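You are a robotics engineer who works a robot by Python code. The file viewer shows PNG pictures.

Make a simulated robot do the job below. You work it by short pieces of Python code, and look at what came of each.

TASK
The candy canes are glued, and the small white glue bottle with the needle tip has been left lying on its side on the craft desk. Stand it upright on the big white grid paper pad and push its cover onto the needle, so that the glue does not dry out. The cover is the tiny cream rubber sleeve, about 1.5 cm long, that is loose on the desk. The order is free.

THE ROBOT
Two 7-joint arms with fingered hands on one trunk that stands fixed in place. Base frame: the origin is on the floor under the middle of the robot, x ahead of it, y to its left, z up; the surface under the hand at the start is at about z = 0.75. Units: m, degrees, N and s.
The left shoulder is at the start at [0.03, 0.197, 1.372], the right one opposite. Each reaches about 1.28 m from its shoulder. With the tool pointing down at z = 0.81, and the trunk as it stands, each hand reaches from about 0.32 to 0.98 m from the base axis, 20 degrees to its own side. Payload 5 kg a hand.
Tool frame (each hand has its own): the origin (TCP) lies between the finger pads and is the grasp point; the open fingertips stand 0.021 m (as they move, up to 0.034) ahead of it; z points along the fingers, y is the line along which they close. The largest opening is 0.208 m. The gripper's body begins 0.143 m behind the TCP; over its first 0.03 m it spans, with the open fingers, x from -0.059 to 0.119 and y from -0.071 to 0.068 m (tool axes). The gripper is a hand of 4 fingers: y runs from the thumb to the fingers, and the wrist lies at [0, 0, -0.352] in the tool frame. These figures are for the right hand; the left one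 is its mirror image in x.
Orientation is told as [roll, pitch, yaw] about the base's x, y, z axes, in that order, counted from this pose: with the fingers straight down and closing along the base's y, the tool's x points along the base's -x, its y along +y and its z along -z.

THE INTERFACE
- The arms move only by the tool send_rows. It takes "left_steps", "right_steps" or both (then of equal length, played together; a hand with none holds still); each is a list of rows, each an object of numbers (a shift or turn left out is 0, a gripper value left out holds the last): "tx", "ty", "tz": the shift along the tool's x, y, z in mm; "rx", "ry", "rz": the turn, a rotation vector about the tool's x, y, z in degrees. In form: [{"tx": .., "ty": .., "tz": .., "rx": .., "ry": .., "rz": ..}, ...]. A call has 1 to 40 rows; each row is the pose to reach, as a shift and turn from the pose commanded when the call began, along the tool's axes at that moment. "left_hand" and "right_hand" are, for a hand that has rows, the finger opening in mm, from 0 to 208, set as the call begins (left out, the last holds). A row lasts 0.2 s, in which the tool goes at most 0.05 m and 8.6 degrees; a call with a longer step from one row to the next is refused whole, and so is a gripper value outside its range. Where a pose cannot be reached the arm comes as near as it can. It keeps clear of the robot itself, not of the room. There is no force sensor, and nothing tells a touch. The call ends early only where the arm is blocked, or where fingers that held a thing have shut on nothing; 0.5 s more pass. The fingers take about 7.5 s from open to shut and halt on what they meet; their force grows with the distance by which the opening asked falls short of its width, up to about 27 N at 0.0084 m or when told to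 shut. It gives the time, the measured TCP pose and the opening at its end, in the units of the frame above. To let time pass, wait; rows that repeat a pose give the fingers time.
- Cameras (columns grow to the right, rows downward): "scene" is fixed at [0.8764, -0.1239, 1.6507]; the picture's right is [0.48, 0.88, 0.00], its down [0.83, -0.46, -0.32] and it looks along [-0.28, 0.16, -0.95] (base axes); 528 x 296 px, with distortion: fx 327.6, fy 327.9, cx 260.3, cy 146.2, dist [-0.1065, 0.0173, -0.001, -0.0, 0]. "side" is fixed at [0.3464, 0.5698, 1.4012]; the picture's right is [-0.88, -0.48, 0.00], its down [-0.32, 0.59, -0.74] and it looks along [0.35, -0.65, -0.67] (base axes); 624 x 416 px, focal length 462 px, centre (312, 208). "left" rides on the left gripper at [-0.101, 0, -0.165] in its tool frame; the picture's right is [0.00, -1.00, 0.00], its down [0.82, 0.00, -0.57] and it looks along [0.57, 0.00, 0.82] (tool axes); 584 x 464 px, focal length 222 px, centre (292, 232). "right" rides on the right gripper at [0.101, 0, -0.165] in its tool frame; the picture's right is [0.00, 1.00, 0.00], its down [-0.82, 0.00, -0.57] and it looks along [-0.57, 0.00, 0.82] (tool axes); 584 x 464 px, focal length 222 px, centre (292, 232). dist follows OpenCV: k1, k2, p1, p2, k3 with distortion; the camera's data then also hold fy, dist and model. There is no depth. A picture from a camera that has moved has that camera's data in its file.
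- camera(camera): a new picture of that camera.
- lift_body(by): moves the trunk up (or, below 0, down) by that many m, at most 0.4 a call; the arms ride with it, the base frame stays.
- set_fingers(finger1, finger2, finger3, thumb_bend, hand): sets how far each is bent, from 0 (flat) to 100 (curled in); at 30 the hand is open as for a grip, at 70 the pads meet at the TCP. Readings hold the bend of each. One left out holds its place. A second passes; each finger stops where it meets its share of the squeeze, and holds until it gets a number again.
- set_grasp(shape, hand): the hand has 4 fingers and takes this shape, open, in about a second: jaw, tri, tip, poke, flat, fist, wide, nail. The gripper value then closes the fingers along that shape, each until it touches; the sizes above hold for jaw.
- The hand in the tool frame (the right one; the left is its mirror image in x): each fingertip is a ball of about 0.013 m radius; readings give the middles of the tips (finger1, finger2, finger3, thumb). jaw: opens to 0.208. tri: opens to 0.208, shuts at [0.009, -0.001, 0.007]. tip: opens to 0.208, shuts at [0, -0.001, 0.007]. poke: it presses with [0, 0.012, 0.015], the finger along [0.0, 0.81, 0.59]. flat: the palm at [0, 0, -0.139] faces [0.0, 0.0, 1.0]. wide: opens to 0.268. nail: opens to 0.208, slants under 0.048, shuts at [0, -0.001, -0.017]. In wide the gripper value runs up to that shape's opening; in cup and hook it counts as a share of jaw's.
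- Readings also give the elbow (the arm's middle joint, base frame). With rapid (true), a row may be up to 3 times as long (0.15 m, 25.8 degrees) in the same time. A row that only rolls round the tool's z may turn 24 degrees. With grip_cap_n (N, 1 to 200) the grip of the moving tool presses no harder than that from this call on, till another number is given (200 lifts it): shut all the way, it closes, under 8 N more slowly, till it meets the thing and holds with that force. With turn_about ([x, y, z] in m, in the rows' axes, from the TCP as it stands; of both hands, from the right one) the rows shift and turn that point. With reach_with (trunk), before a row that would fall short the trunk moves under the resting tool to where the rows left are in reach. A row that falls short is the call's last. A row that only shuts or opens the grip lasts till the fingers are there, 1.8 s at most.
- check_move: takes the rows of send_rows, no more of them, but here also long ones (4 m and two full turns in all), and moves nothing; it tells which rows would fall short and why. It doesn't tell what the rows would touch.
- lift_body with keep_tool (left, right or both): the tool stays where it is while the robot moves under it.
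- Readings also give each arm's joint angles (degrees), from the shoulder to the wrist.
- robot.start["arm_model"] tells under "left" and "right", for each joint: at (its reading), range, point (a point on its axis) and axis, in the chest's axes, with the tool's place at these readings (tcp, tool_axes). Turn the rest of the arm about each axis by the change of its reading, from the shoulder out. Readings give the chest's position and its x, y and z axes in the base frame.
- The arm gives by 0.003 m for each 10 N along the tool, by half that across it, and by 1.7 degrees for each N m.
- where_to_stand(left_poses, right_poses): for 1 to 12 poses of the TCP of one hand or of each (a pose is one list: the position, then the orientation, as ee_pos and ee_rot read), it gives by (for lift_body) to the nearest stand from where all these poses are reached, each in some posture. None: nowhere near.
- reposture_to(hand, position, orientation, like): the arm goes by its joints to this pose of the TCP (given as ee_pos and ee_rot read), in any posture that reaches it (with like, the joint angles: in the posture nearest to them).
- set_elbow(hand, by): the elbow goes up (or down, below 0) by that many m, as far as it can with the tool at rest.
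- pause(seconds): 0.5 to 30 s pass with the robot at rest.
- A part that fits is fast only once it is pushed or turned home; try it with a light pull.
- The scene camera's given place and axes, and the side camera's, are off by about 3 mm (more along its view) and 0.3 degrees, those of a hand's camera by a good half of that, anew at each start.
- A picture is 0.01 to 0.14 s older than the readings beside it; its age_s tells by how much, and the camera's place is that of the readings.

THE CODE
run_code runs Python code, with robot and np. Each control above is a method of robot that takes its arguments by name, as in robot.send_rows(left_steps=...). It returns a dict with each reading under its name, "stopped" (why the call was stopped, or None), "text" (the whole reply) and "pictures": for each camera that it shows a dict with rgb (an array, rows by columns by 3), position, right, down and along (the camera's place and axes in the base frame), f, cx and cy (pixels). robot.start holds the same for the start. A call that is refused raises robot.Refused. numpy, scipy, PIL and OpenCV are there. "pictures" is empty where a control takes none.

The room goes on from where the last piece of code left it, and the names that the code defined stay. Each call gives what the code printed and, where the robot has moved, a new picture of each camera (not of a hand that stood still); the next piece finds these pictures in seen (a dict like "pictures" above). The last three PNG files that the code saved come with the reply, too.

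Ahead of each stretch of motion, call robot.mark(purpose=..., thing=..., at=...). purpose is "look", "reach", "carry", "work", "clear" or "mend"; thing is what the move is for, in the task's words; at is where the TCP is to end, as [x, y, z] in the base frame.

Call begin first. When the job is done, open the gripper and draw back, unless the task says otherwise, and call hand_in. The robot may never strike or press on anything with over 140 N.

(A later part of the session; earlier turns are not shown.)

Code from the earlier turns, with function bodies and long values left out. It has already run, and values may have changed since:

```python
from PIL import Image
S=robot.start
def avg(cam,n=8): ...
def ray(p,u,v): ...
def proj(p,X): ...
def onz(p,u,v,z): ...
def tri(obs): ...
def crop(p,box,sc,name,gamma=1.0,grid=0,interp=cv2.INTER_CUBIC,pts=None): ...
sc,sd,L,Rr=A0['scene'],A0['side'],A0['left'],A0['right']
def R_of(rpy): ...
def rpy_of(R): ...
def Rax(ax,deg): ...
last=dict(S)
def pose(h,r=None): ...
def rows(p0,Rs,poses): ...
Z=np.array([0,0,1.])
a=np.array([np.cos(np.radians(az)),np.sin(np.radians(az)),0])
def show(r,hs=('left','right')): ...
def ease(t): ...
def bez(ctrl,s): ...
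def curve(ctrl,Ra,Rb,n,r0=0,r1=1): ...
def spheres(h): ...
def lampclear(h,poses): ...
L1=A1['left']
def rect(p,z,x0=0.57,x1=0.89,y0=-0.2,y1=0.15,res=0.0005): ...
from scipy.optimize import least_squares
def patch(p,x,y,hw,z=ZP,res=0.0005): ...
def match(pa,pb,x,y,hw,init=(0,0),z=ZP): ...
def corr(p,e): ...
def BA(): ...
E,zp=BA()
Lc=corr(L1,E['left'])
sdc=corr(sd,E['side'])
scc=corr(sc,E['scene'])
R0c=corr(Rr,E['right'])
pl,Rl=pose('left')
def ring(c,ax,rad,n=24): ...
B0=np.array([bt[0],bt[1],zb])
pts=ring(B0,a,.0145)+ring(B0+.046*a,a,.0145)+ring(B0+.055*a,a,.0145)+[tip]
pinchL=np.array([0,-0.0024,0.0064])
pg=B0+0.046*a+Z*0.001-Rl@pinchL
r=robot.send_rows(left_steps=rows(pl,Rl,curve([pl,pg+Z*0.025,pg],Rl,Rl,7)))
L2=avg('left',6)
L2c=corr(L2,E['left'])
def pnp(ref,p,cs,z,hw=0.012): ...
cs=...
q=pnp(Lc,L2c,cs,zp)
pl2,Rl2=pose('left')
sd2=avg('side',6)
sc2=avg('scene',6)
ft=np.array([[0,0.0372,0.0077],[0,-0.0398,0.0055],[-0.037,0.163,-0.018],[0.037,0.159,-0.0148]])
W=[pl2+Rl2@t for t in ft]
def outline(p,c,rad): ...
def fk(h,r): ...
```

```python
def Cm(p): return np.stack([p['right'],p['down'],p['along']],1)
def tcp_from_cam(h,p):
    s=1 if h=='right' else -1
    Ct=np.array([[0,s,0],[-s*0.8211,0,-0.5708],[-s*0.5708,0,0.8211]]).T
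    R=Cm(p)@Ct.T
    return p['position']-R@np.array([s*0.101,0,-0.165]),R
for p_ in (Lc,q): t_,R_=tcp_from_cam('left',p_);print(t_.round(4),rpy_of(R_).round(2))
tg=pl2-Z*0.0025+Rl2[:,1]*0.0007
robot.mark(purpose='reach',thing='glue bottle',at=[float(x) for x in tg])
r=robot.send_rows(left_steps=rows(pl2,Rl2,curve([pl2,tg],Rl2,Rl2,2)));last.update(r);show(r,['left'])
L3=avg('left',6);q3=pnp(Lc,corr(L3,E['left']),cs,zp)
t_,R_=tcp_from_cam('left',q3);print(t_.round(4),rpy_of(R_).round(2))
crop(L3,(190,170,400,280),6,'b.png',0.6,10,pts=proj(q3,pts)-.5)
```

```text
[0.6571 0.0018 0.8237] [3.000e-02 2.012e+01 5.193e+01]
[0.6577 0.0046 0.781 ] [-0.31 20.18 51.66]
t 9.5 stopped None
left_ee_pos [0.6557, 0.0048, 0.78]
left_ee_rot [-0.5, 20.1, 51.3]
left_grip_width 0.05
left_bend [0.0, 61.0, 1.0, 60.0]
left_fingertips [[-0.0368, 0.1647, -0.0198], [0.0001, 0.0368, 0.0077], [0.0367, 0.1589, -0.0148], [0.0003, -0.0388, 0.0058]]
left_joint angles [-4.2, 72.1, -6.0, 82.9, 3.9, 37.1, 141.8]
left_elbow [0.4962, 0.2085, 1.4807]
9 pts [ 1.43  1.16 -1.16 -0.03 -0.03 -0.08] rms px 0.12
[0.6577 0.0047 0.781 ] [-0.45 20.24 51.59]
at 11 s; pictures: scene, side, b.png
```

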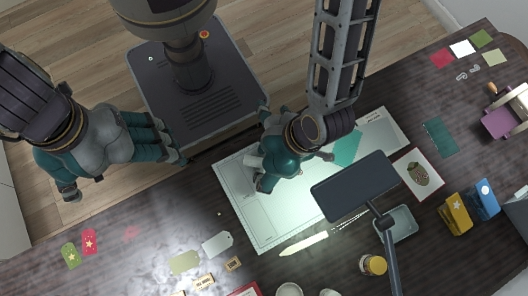

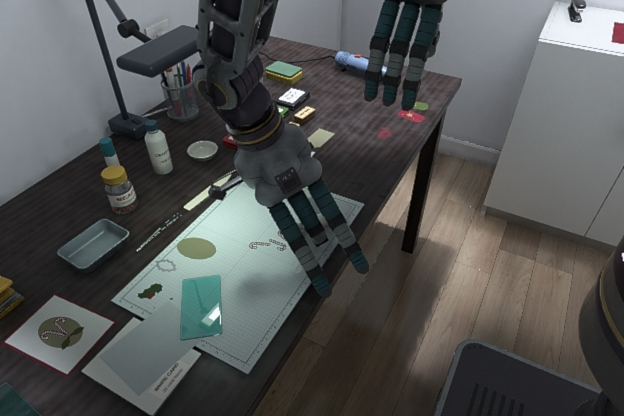

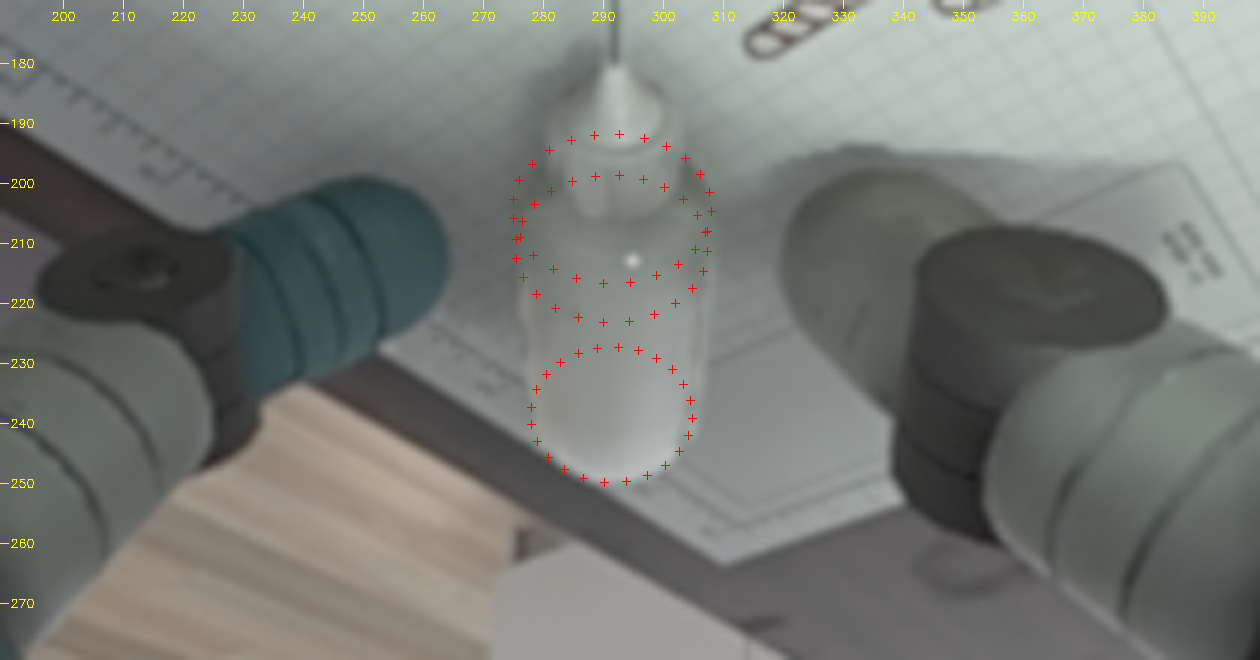

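```python
pl3,Rl3=pose('left')
robot.mark(purpose='reach',thing='glue bottle',at=[float(x) for x in pl3+Z*0.0005])
r=robot.send_rows(left_steps=rows(pl3,Rl,curve([pl3,pl3+Z*0.0062],Rl,Rl,2)));last.update(r);show(r,['left'])
r=robot.send_rows(left_steps=[{}],left_hand=0,grip_cap_n=7);last.update(r);show(r,['left'])
L4=avg('left',6);q4=pnp(Lc,corr(L4,E['left']),cs,zp)
t_,R_=tcp_from_cam('left',q4);print(t_.round(4),rpy_of(R_).round(2))
crop(L4,(190,150,400,280),6,'b.png',0.6,10,pts=proj(q4,pts)-.5)
r=robot.camera(camera='left');print(r['text'])
```

```text
t 12.1 stopped None
left_ee_pos [0.6556, 0.0052, 0.7821]
left_ee_rot [0.2, 20.1, 51.7]
left_grip_width 0.0522
left_bend [0.0, 60.0, 1.0, 60.0]
left_fingertips [[-0.0368, 0.1647, -0.0198], [0.0001, 0.0392, 0.0081], [0.0367, 0.1589, -0.0148], [-0.0002, -0.0444, 0.0072]]
left_joint angles [-4.6, 71.9, -6.3, 82.9, 4.0, 37.6, 142.3]
left_elbow [0.4976, 0.2025, 1.4878]
t 14.1 stopped None
left_ee_pos [0.6554, 0.0052, 0.782]
left_ee_rot [0.2, 20.1, 51.7]
left_grip_width 0.0253
left_bend [14.0, 65.0, 13.0, 65.0]
left_fingertips [[-0.037, 0.1433, -0.0025], [-0.0001, 0.0251, 0.0074], [0.0373, 0.1431, -0.0043], [0.001, -0.0273, 0.0062]]
left_joint angles [-4.6, 72.0, -6.3, 82.9, 4.0, 37.7, 142.3]
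left_elbow [0.4976, 0.2025, 1.4878]
9 pts [ 1.2   1.32 -0.19  0.07  0.01 -0.05] rms px 0.06
[0.6568 0.0053 0.7827] [ 0.09 20.17 51.94]
taken
at 14 s; pictures: scene, left, side, b.png
```

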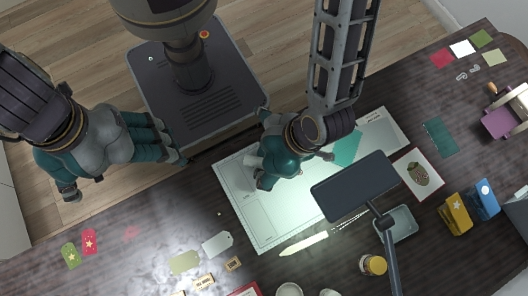

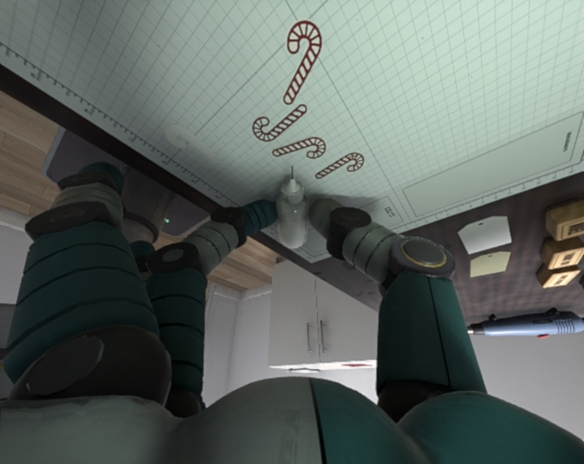

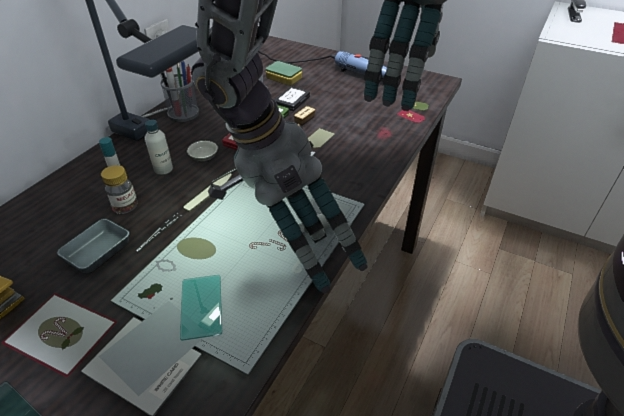

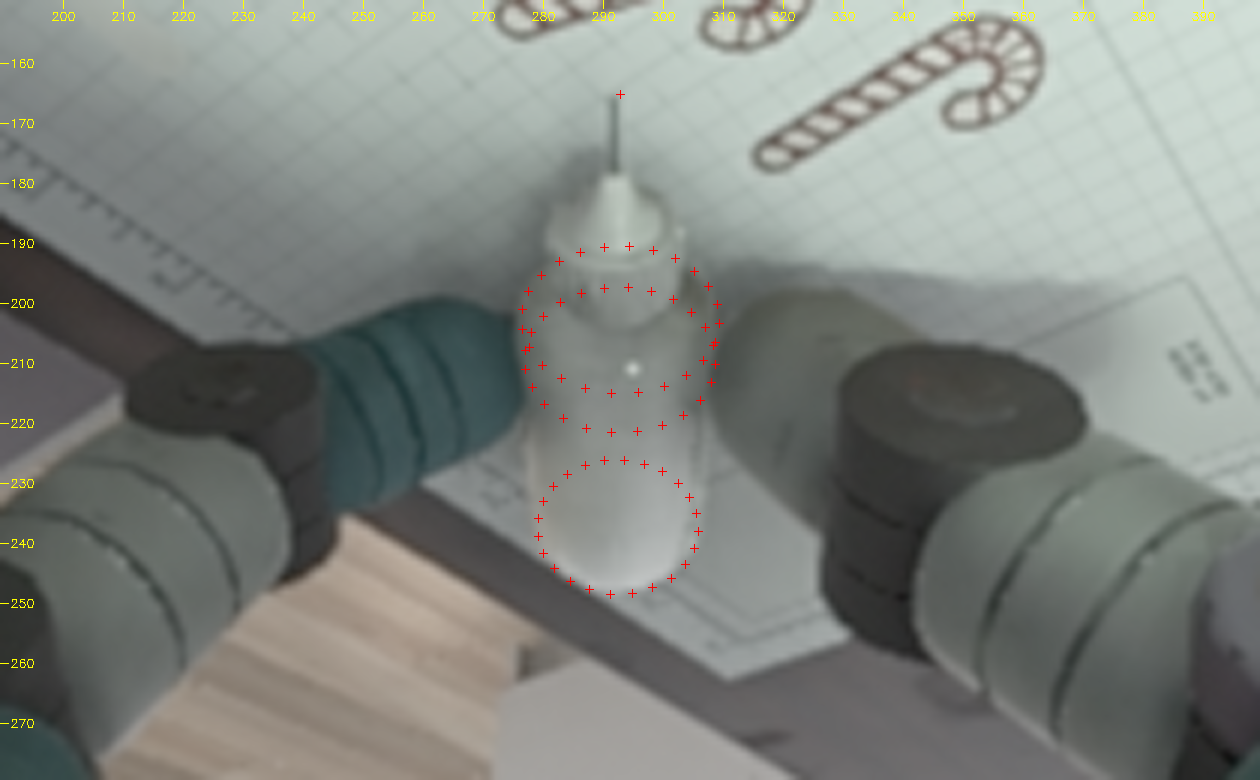

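```python
pl,Rl=pose('left')
tv,Rv=tcp_from_cam('left',q4)
botT=Rv.T@(B0-tv);axT=Rv.T@a
print(botT,axT)
robot.mark(purpose='carry',thing='glue bottle',at=[0.652,-0.04,0.804])
r=robot.send_rows(left_steps=rows(pl,Rl,curve([pl,pl+Z*0.02],Rl,Rl,4)));last.update(r);show(r,['left'])
L5=avg('left',4)
Image.fromarray(np.hstack([crop(x,(250,150,335,260),8,None,0.7,10,pts=proj(q4,pts)-.5) for x in (L4,L5)])).save('b.png')
```

```text
[ 0.04081298 -0.00107903  0.02860502] [-0.93868658 -0.00355098 -0.34477926]
t 15.3 stopped None
left_ee_pos [0.6556, 0.0054, 0.801]
left_ee_rot [0.1, 20.0, 51.8]
left_grip_width 0.0253
left_bend [22.0, 65.0, 25.0, 65.0]
left_fingertips [[-0.0369, 0.1299, 0.0041], [-0.0001, 0.0251, 0.0074], [0.0371, 0.1242, 0.0062], [0.001, -0.0273, 0.0062]]
left_joint angles [-5.4, 70.0, -6.6, 84.4, 4.3, 38.2, 142.6]
left_elbow [0.4945, 0.2018, 1.5025]
at 15 s; pictures: scene, left, side, b.png
```

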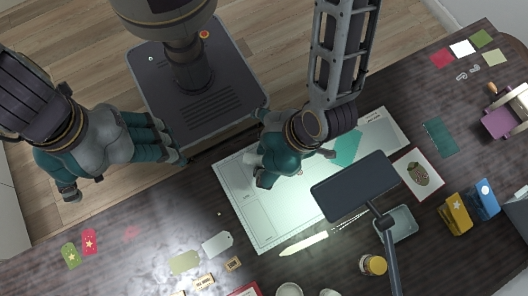

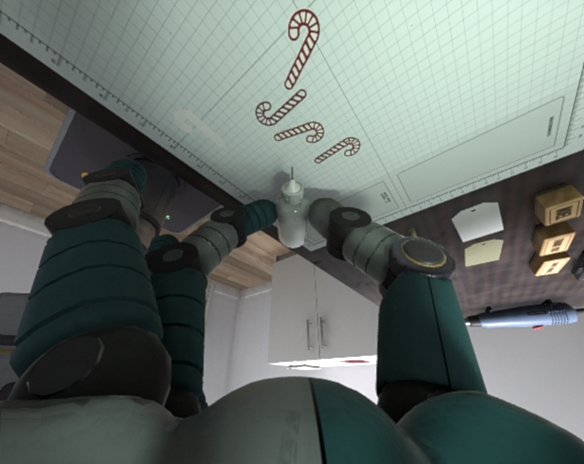

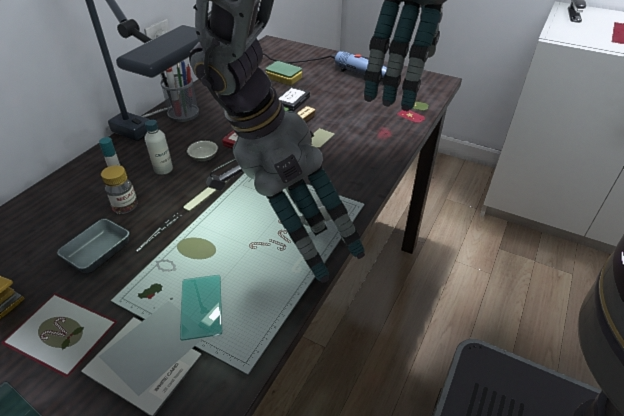

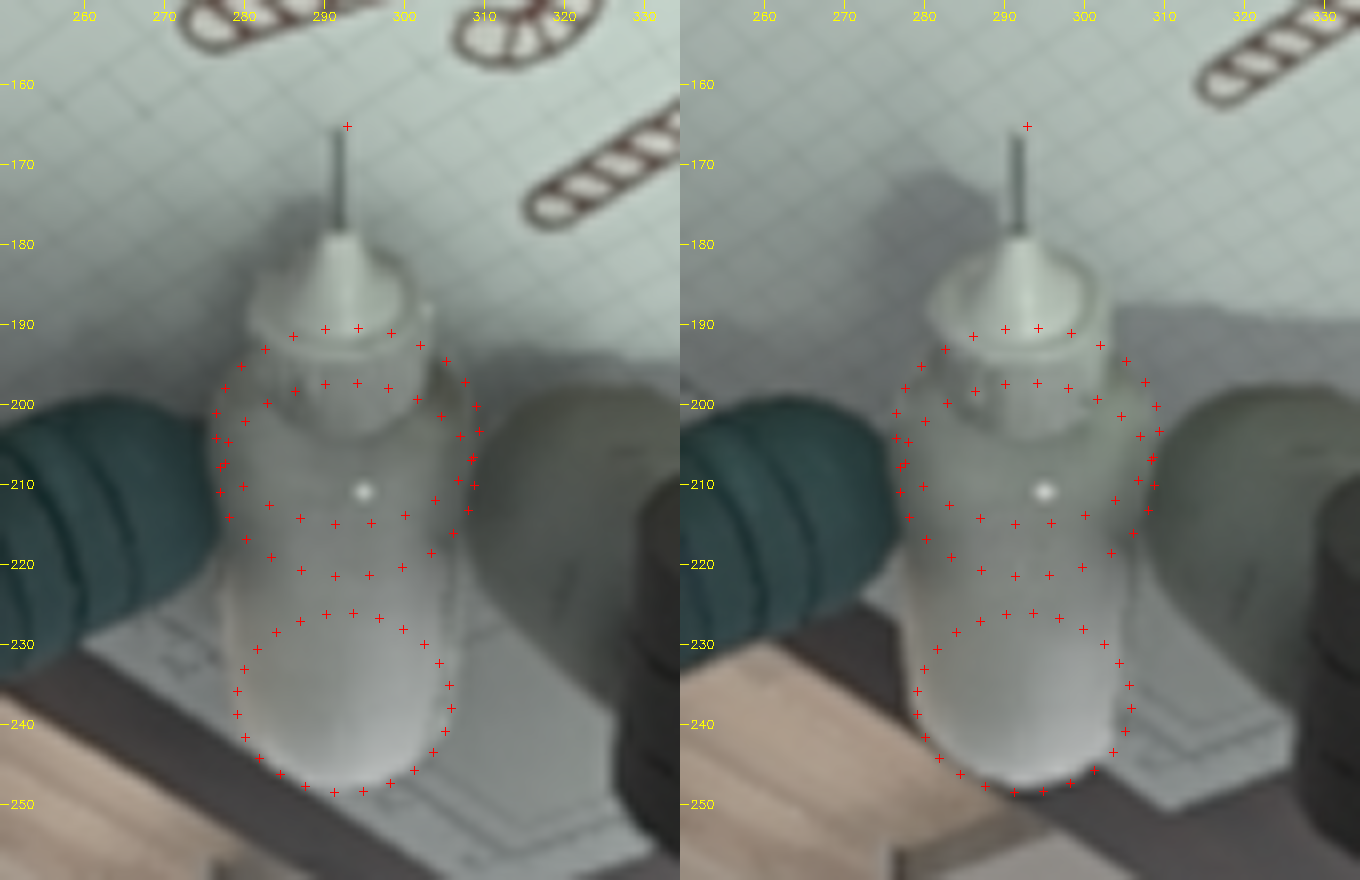

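```python
def trap(t,k=0.22):
    t=np.clip(t,0,1);v=1/(1-k)
    return v*t*t/(2*k) if t<k else (1-v*(1-t)**2/(2*k) if t>1-k else v*(t-k/2))
pl,Rl=pose('left')
azp=-70;pitp=-69.0
Rp=R_of([0,pitp,azp])
spot=np.array([0.652,-0.045,zp])
pp=spot-Rp@botT
pe=pp+Z*0.025
n=25;path=[]
for i in range(1,n+1):
    s=trap(i/n)
    path.append((bez([pl,pl+Z*0.04+np.array([-0.005,0,0]),pe+Z*0.025,pe],s),R_of([0.1*(1-s),20+(pitp-20)*s,51.8+(azp-51.8)*s])))
print(pp,lampclear('left',path))
print([round(float((p+R@np.array([0.037,0.12,0.02]))[2]),3) for p,R in path])
c=robot.check_move(left_steps=rows(pl,Rl,path));print(c['text'])
if 'every row is in reach' in c['text']:
    robot.mark(purpose='carry',thing='glue bottle',at=[float(x) for x in pp])
    r=robot.send_rows(left_steps=rows(pl,Rl,path));last.update(r);show(r,['left'])
    L6=avg('left',4);sd6=avg('side',3);sc6=avg('scene',3);R6=avg('right',4)
    Image.fromarray(np.hstack([crop(x,(250,150,335,260),8,None,0.7,10,pts=proj(q4,pts)-.5) for x in (L5,L6)])).save('b.png')
```

```text
[ 0.64888269 -0.03328038  0.80374047] [0.033 0.036 0.042 0.052 0.067 0.083 0.097 0.097 0.098 0.104 0.113 0.125
 0.139 0.153 0.166 0.178 0.189 0.191 0.19  0.191 0.192 0.194 0.196 0.197
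 0.197]
[0.795, 0.796, 0.797, 0.799, 0.801, 0.802, 0.804, 0.805, 0.806, 0.806, 0.806, 0.806, 0.806, 0.805, 0.804, 0.802, 0.801, 0.799, 0.796, 0.794, 0.792, 0.79, 0.788, 0.787, 0.787]
every row is in reach
left fingertips at the last pose, as now bent (base frame): [[0.776, -0.005, 0.863], [0.675, -0.032, 0.827], [0.763, 0.016, 0.793], [0.624, -0.048, 0.827]]
t 20.7 stopped None
left_ee_pos [0.649, -0.0335, 0.8293]
left_ee_rot [-0.3, -69.2, -70.1]
left_grip_width 0.0254
left_bend [22.0, 65.0, 25.0, 65.0]
left_fingertips [[-0.0369, 0.1299, 0.0041], [-0.0001, 0.0251, 0.0074], [0.0371, 0.1242, 0.0062], [0.001, -0.0273, 0.0062]]
left_joint angles [-19.1, 96.3, -49.7, 100.2, -54.3, -99.4, 101.1]
left_elbow [0.4861, 0.0552, 1.34]
at 21 s; pictures: scene, left, side, b.png
```

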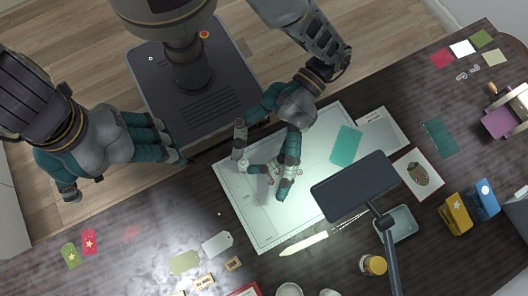

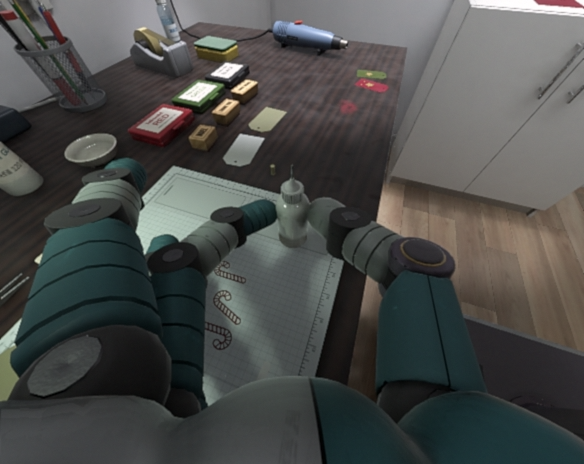

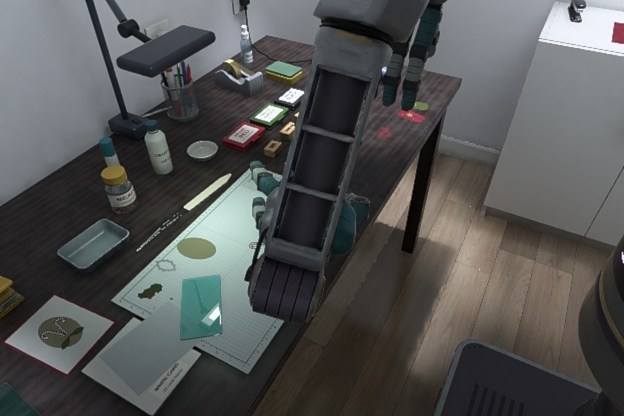

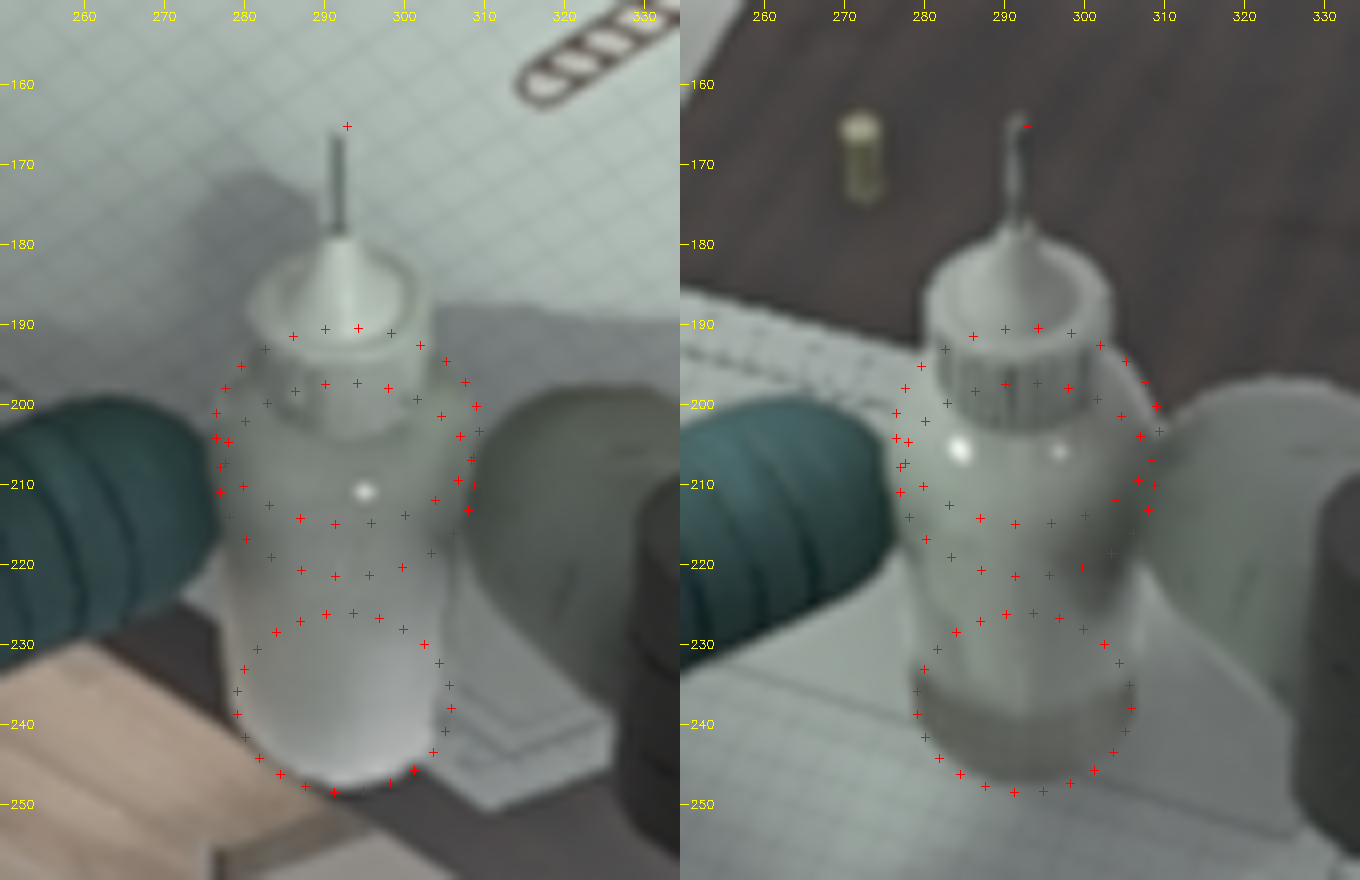

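```python
cs6=[(0.722,0.088),(0.71,0.075),(0.68,0.066),(0.70,0.035),(0.68,0.045),(0.692,0.01),(0.85,-0.055),(0.86,-0.11),(0.632,0.1),(0.605,0.05),(0.605,0.02),(0.605,0.09),(0.605,-0.01),(0.85,-0.1),(0.8,-0.11),(0.77,-0.11)]
q6=pnp(Lc,corr(L6,E['left']),cs6,zp)
tv6,Rv6=tcp_from_cam('left',q6);print(tv6,rpy_of(Rv6))
print('bottom',tv6+Rv6@botT,'axis',Rv6@axT)
print('cover top',tri([(q6,272.4,166.0),(Lc,408.7,223.8),(R0c,353.9,220.5),(scc,219,214)]))
print('cover foot',tri([(q6,273,173.3),(Lc,406.4,215.8),(R0c,352.3,216.5)]))
b6=tv6+Rv6@botT;a6=Rv6@axT
p6=ring(b6,a6,.0145,12)+ring(b6+.053*a6,a6,.0145,12)+[b6+0.0945*a6,b6+0.082*a6]
crop(sc6,(225,135,305,210),12,'a.png',0.7,10,pts=proj(scc,p6)-.5)
crop(R6,(340,120,584,320),4,'b.png',0.7,20,pts=proj(R0c,p6)-.5)
for u,v in [(292.2,165),(292.3,179),(293,238)]:
    o,d=ray(q6,u,v);nrm=np.array([np.cos(np.radians(azp)),np.sin(np.radians(azp)),0]);print(o+d*((b6-o)@nrm)/(d@nrm))
```

```text
12 pts [-0.63  4.43 -0.2   0.16  0.   -0.1 ] rms px 0.16
[ 0.65075266 -0.03220964  0.82777544] [ -0.90880737 -69.22305117 -69.45913084]
bottom [ 0.65361499 -0.04421661  0.77947642] axis [ 0.00551937 -0.00926368  0.99995971]
cover top (array([ 0.72811664, -0.16224081,  0.76363024]), [array([-0.18,  0.32]), array([ 0.52, -0.24]), array([0. , 0.2]), array([-0.33, -0.33])])
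cover foot (array([ 0.72767635, -0.16274971,  0.74964677]), [array([0.23, 0.24]), array([-0.49, -0.02]), array([-0.14,  0.5 ])])
[ 0.65500178 -0.04371186  0.87569152]
[ 0.65484968 -0.04376722  0.86240881]
[ 0.6536045  -0.04422043  0.77846097]
at 21 s; pictures: a.png, b.png
```

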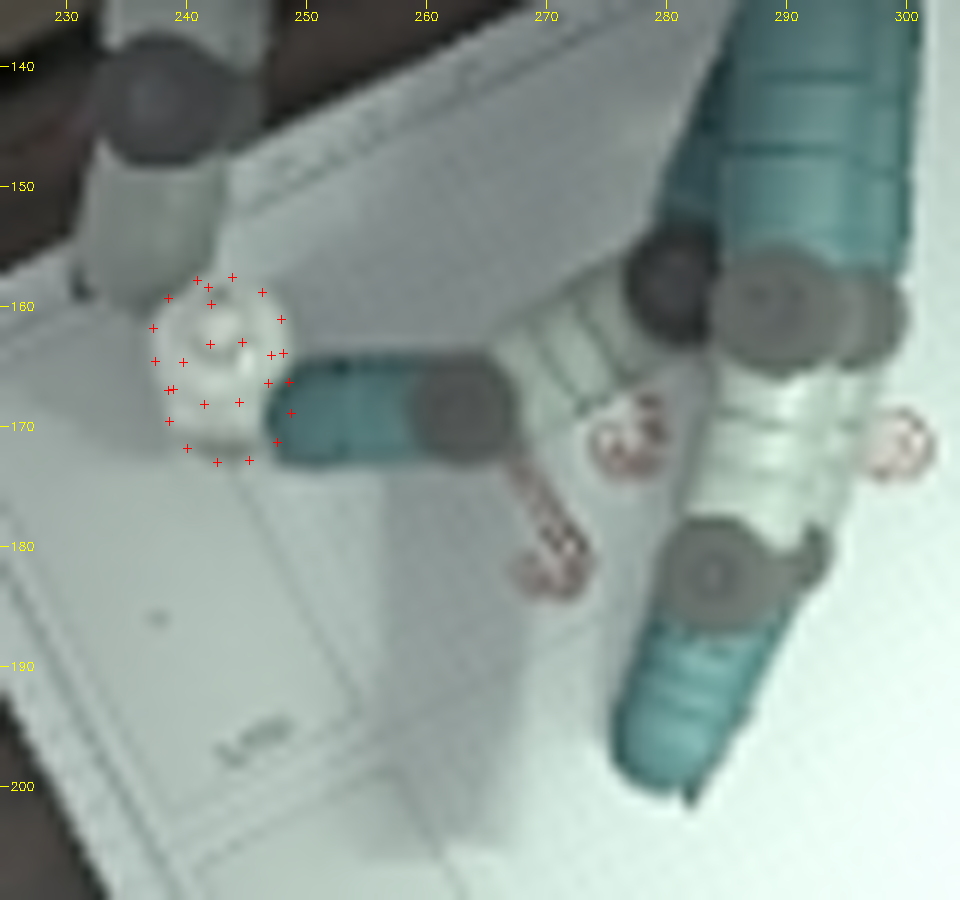

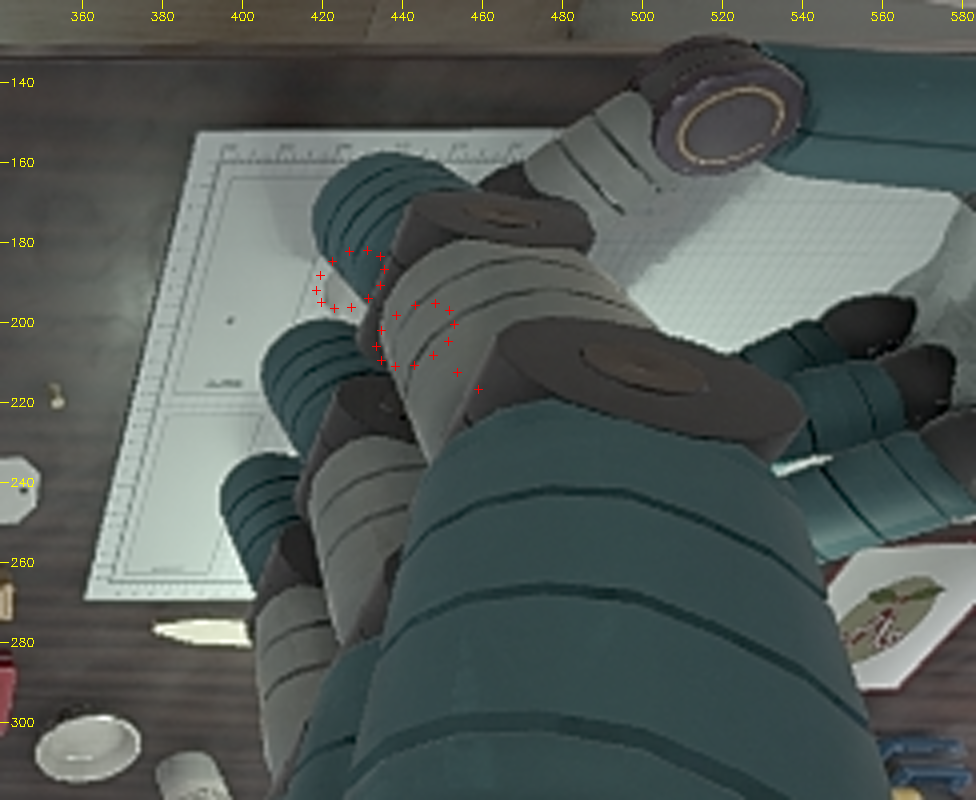

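```python
pl,Rl=pose('left')
Q=Rax(nrm,2.0)
print((Q@Rl)[:,1],Rl[:,1])
tg=pl-Z*0.0247
robot.mark(purpose='carry',thing='glue bottle',at=[float(x) for x in tg])
r=robot.send_rows(left_steps=rows(pl,Rl,curve([pl,tg+Z*0.006,tg],Rl,Q@Rl,7,0,0.6)));last.update(r);show(r,['left'])
L7=avg('left',6)
q7=pnp(Lc,corr(L7,E['left']),cs6,zp)
tv7,Rv7=tcp_from_cam('left',q7);print(tv7,rpy_of(Rv7))
print('bottom',tv7+Rv7@botT,'axis',Rv7@axT,'idle',tv7+Rv7@np.array(last['left_fingertips'][2])-Z*.013)
Image.fromarray(np.hstack([crop(x,(250,150,335,260),8,None,0.7,10,pts=proj(q4,pts)-.5) for x in (L6,L7)])).save('b.png')
```

```text
[0.94142985 0.33558629 0.03304047] [ 0.9419413   0.33577244 -0.00185933]
t 22.5 stopped None
left_ee_pos [0.6479, -0.0344, 0.8037]
left_ee_rot [5.9, -68.7, -75.7]
left_grip_width 0.0254
left_bend [22.0, 65.0, 25.0, 65.0]
left_fingertips [[-0.0369, 0.1299, 0.0041], [-0.0001, 0.0251, 0.0074], [0.0371, 0.1242, 0.0062], [0.001, -0.0273, 0.0062]]
left_joint angles [-17.8, 98.3, -48.6, 98.2, -52.8, -98.2, 98.3]
left_elbow [0.4869, 0.0572, 1.32]
10 pts [-1.98  3.13  0.69  0.05 -0.16 -0.05] rms px 0.19
[ 0.65029914 -0.03299849  0.80246692] [  5.64930789 -68.69785374 -75.46628061]
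bottom [ 0.65494507 -0.04397741  0.75406203] axis [-0.03083545 -0.0303852   0.99908038] idle [0.76573335 0.01667988 0.75710151]
at 23 s; pictures: scene, left, side, b.png
```

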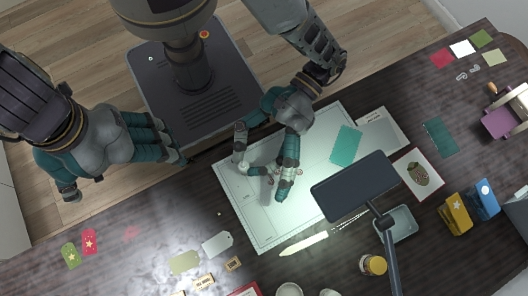

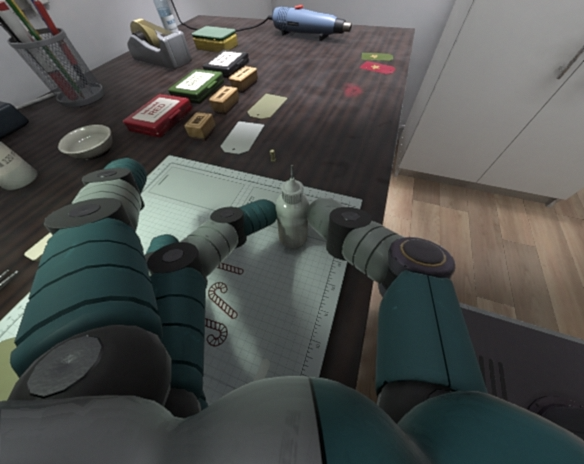

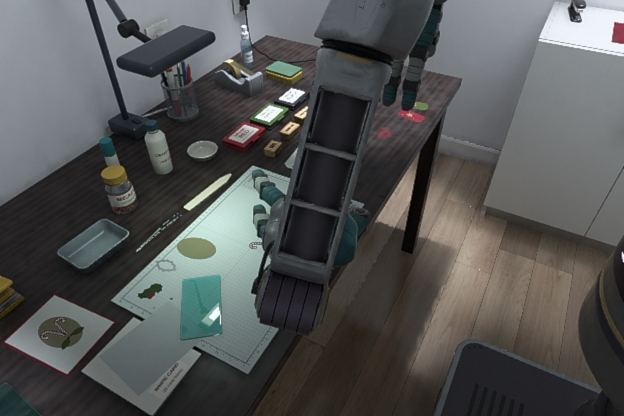

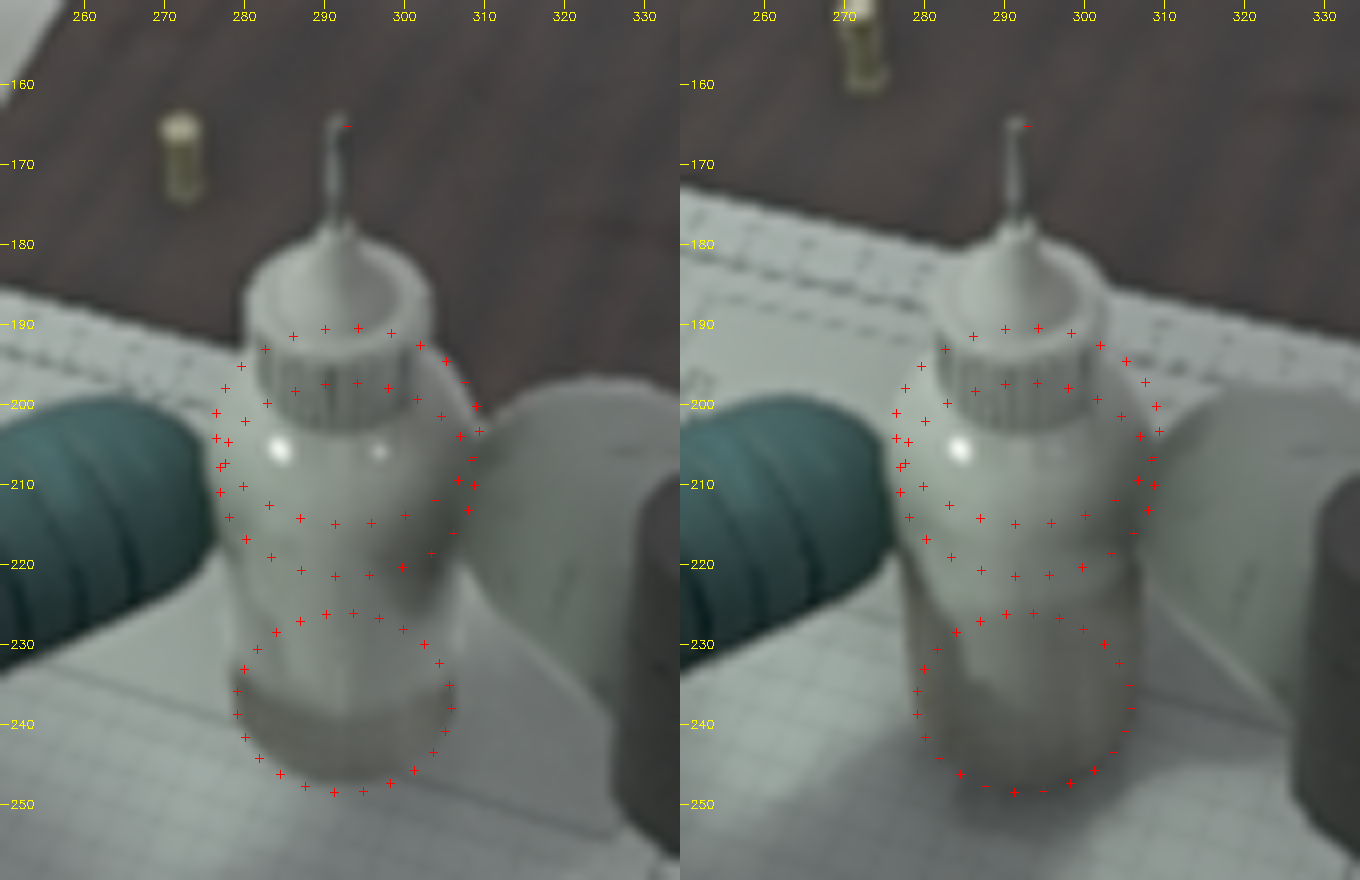

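```python
pl,Rl=pose('left')
back=pl-Rl[:,2]*0.075-nrm*0.01
robot.mark(purpose='clear',thing='glue bottle',at=[float(x) for x in back])
r=robot.send_rows(left_steps=[{}],left_hand=55);last.update(r);show(r,['left'])
L8=avg('left',6)
Image.fromarray(np.hstack([crop(x,(250,150,335,260),8,None,0.7,10,pts=proj(q4,pts)-.5) for x in (L7,L8)])).save('b.png')
```

```text
t 24.3 stopped None
left_ee_pos [0.6479, -0.0343, 0.8038]
left_ee_rot [5.8, -68.7, -75.6]
left_grip_width 0.0535
left_bend [0.0, 59.0, 0.0, 60.0]
left_fingertips [[-0.0369, 0.165, -0.0199], [0.0004, 0.0395, 0.009], [0.0366, 0.1636, -0.0184], [0.0001, -0.0434, 0.0058]]
left_joint angles [-17.8, 98.2, -48.6, 98.3, -52.8, -98.2, 98.3]
left_elbow [0.4853, 0.0589, 1.321]
at 24 s; pictures: scene, left, side, b.png
```

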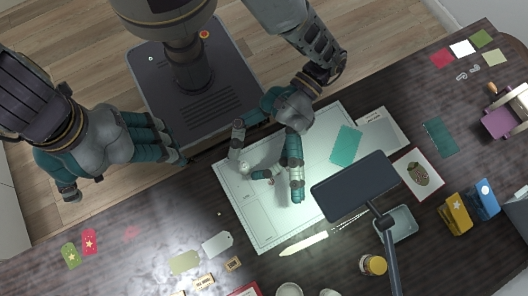

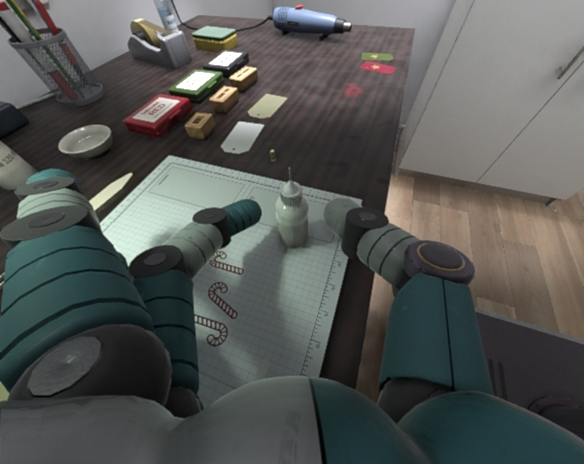

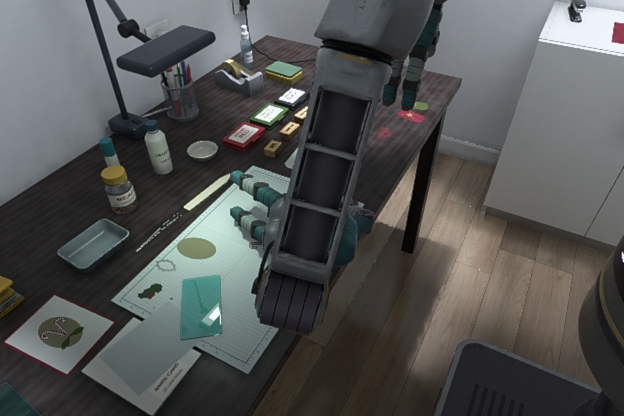

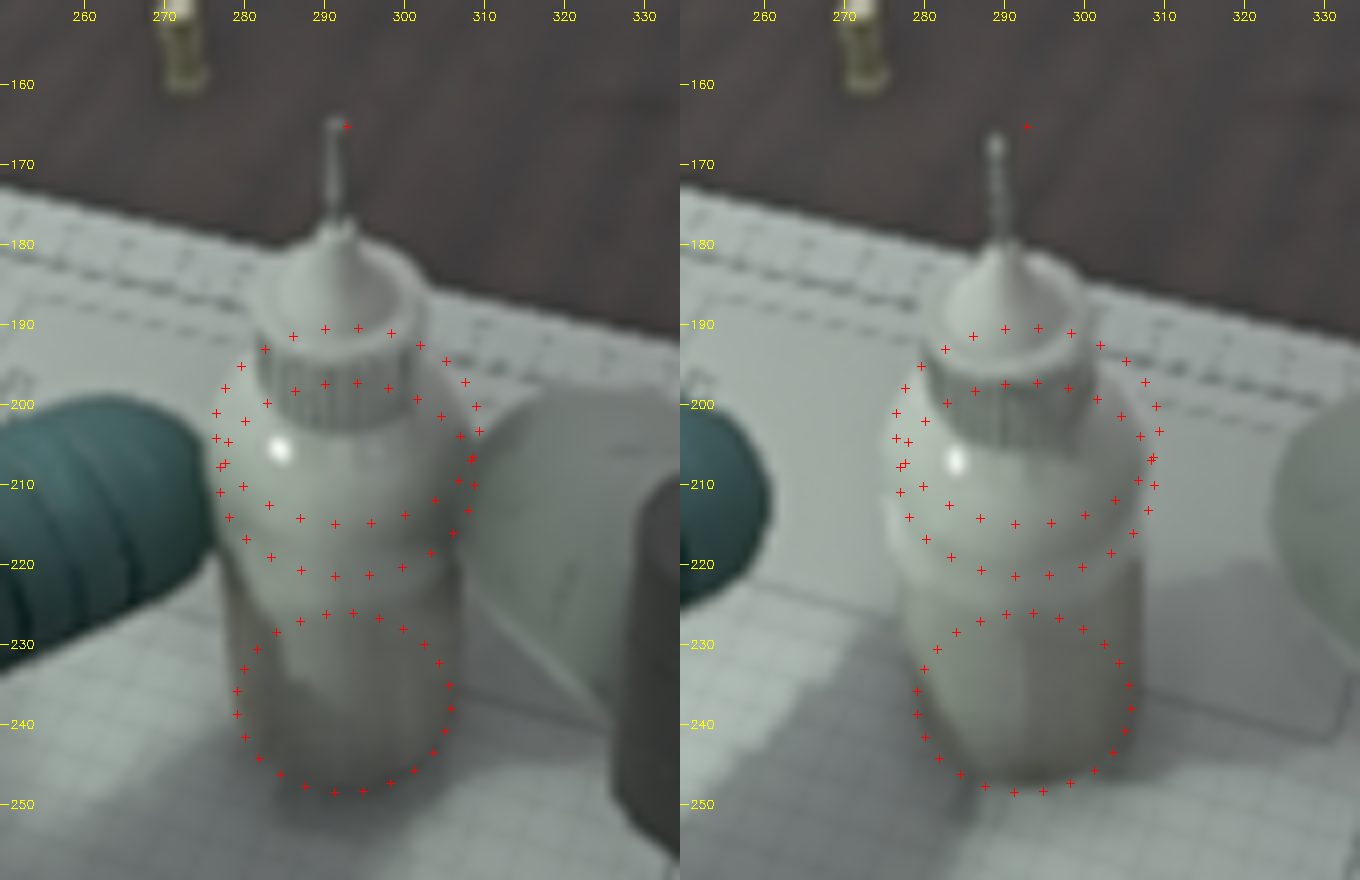

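```python
q8=pnp(Lc,corr(L8,E['left']),cs6,zp)
pl,Rl=pose('left')
back=pl-nrm*0.08+Z*0.012
robot.mark(purpose='clear',thing='glue bottle',at=[float(x) for x in back])
r=robot.send_rows(left_steps=rows(pl,Rl,curve([pl,pl-nrm*0.03+Z*0.012,back],Rl,Rl,7)));last.update(r);show(r,['left'])
cov=np.array([0.728,-0.1624,0.7495])
robot.mark(purpose='reach',thing='cover',at=[0.728,-0.1624,0.755])
r=robot.set_grasp(shape='nail',hand='right');last.update(r)
pr,Rrr=pose('right');Rc=R_of([0,0,100])
pre=np.array([cov[0],cov[1],0.805])
path=curve([pr,pr*0.4+pre*0.6+Z*0.06,pre+Z*0.07,pre],Rrr,Rc,30,0,0.85)
print(lampclear('right',path).min())
c=robot.check_move(right_steps=rows(pr,Rrr,path));print(c['text'])
if 'every row is in reach' in c['text']:
    r=robot.send_rows(right_steps=rows(pr,Rrr,path),right_hand=20);last.update(r);show(r,['right'])
    L9=avg('left',6);R9=avg('right',6)
    crop(L9,(210,70,340,190),8,'a.png',0.6,10)
    crop(R9,(220,150,370,280),8,'b.png',0.6,10)
```

```text
11 pts [-1.93  2.92  0.61  0.02 -0.18 -0.04] rms px 0.12
t 26.1 stopped None
left_ee_pos [0.6201, 0.0408, 0.8166]
left_ee_rot [5.9, -68.8, -75.7]
left_grip_width 0.0535
left_bend [0.0, 59.0, 0.0, 60.0]
left_fingertips [[-0.0369, 0.1649, -0.0188], [0.0004, 0.0395, 0.009], [0.037, 0.1641, -0.0206], [0.0001, -0.0434, 0.0058]]
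left_joint angles [-9.3, 93.2, -48.2, 101.0, -62.7, -98.9, 91.9]
left_elbow [0.507, 0.1341, 1.333]
0.119
every row is in reach
right fingertips at the last pose, as now bent (base frame): [[0.577, -0.226, 0.823], [0.614, -0.182, 0.798], [0.564, -0.153, 0.823], [0.846, -0.141, 0.802]]
t 34.3 stopped None
right_ee_pos [0.728, -0.1607, 0.8073]
right_ee_rot [0.0, 0.0, 99.8]
right_grip_width 0.0197
right_bend [0.0, 71.0, 0.0, 57.0]
right_fingertips [[0.0367, 0.1641, -0.0197], [0.0002, 0.023, -0.0162], [-0.0369, 0.1641, -0.0196], [-0.0005, -0.0257, -0.0187]]
right_joint angles [16.7, 67.0, 19.8, 87.6, -63.9, 43.3, -144.5]
right_elbow [0.4705, -0.3596, 1.4707]
at 34 s; pictures: scene, right, left, side, a.png, b.png
```

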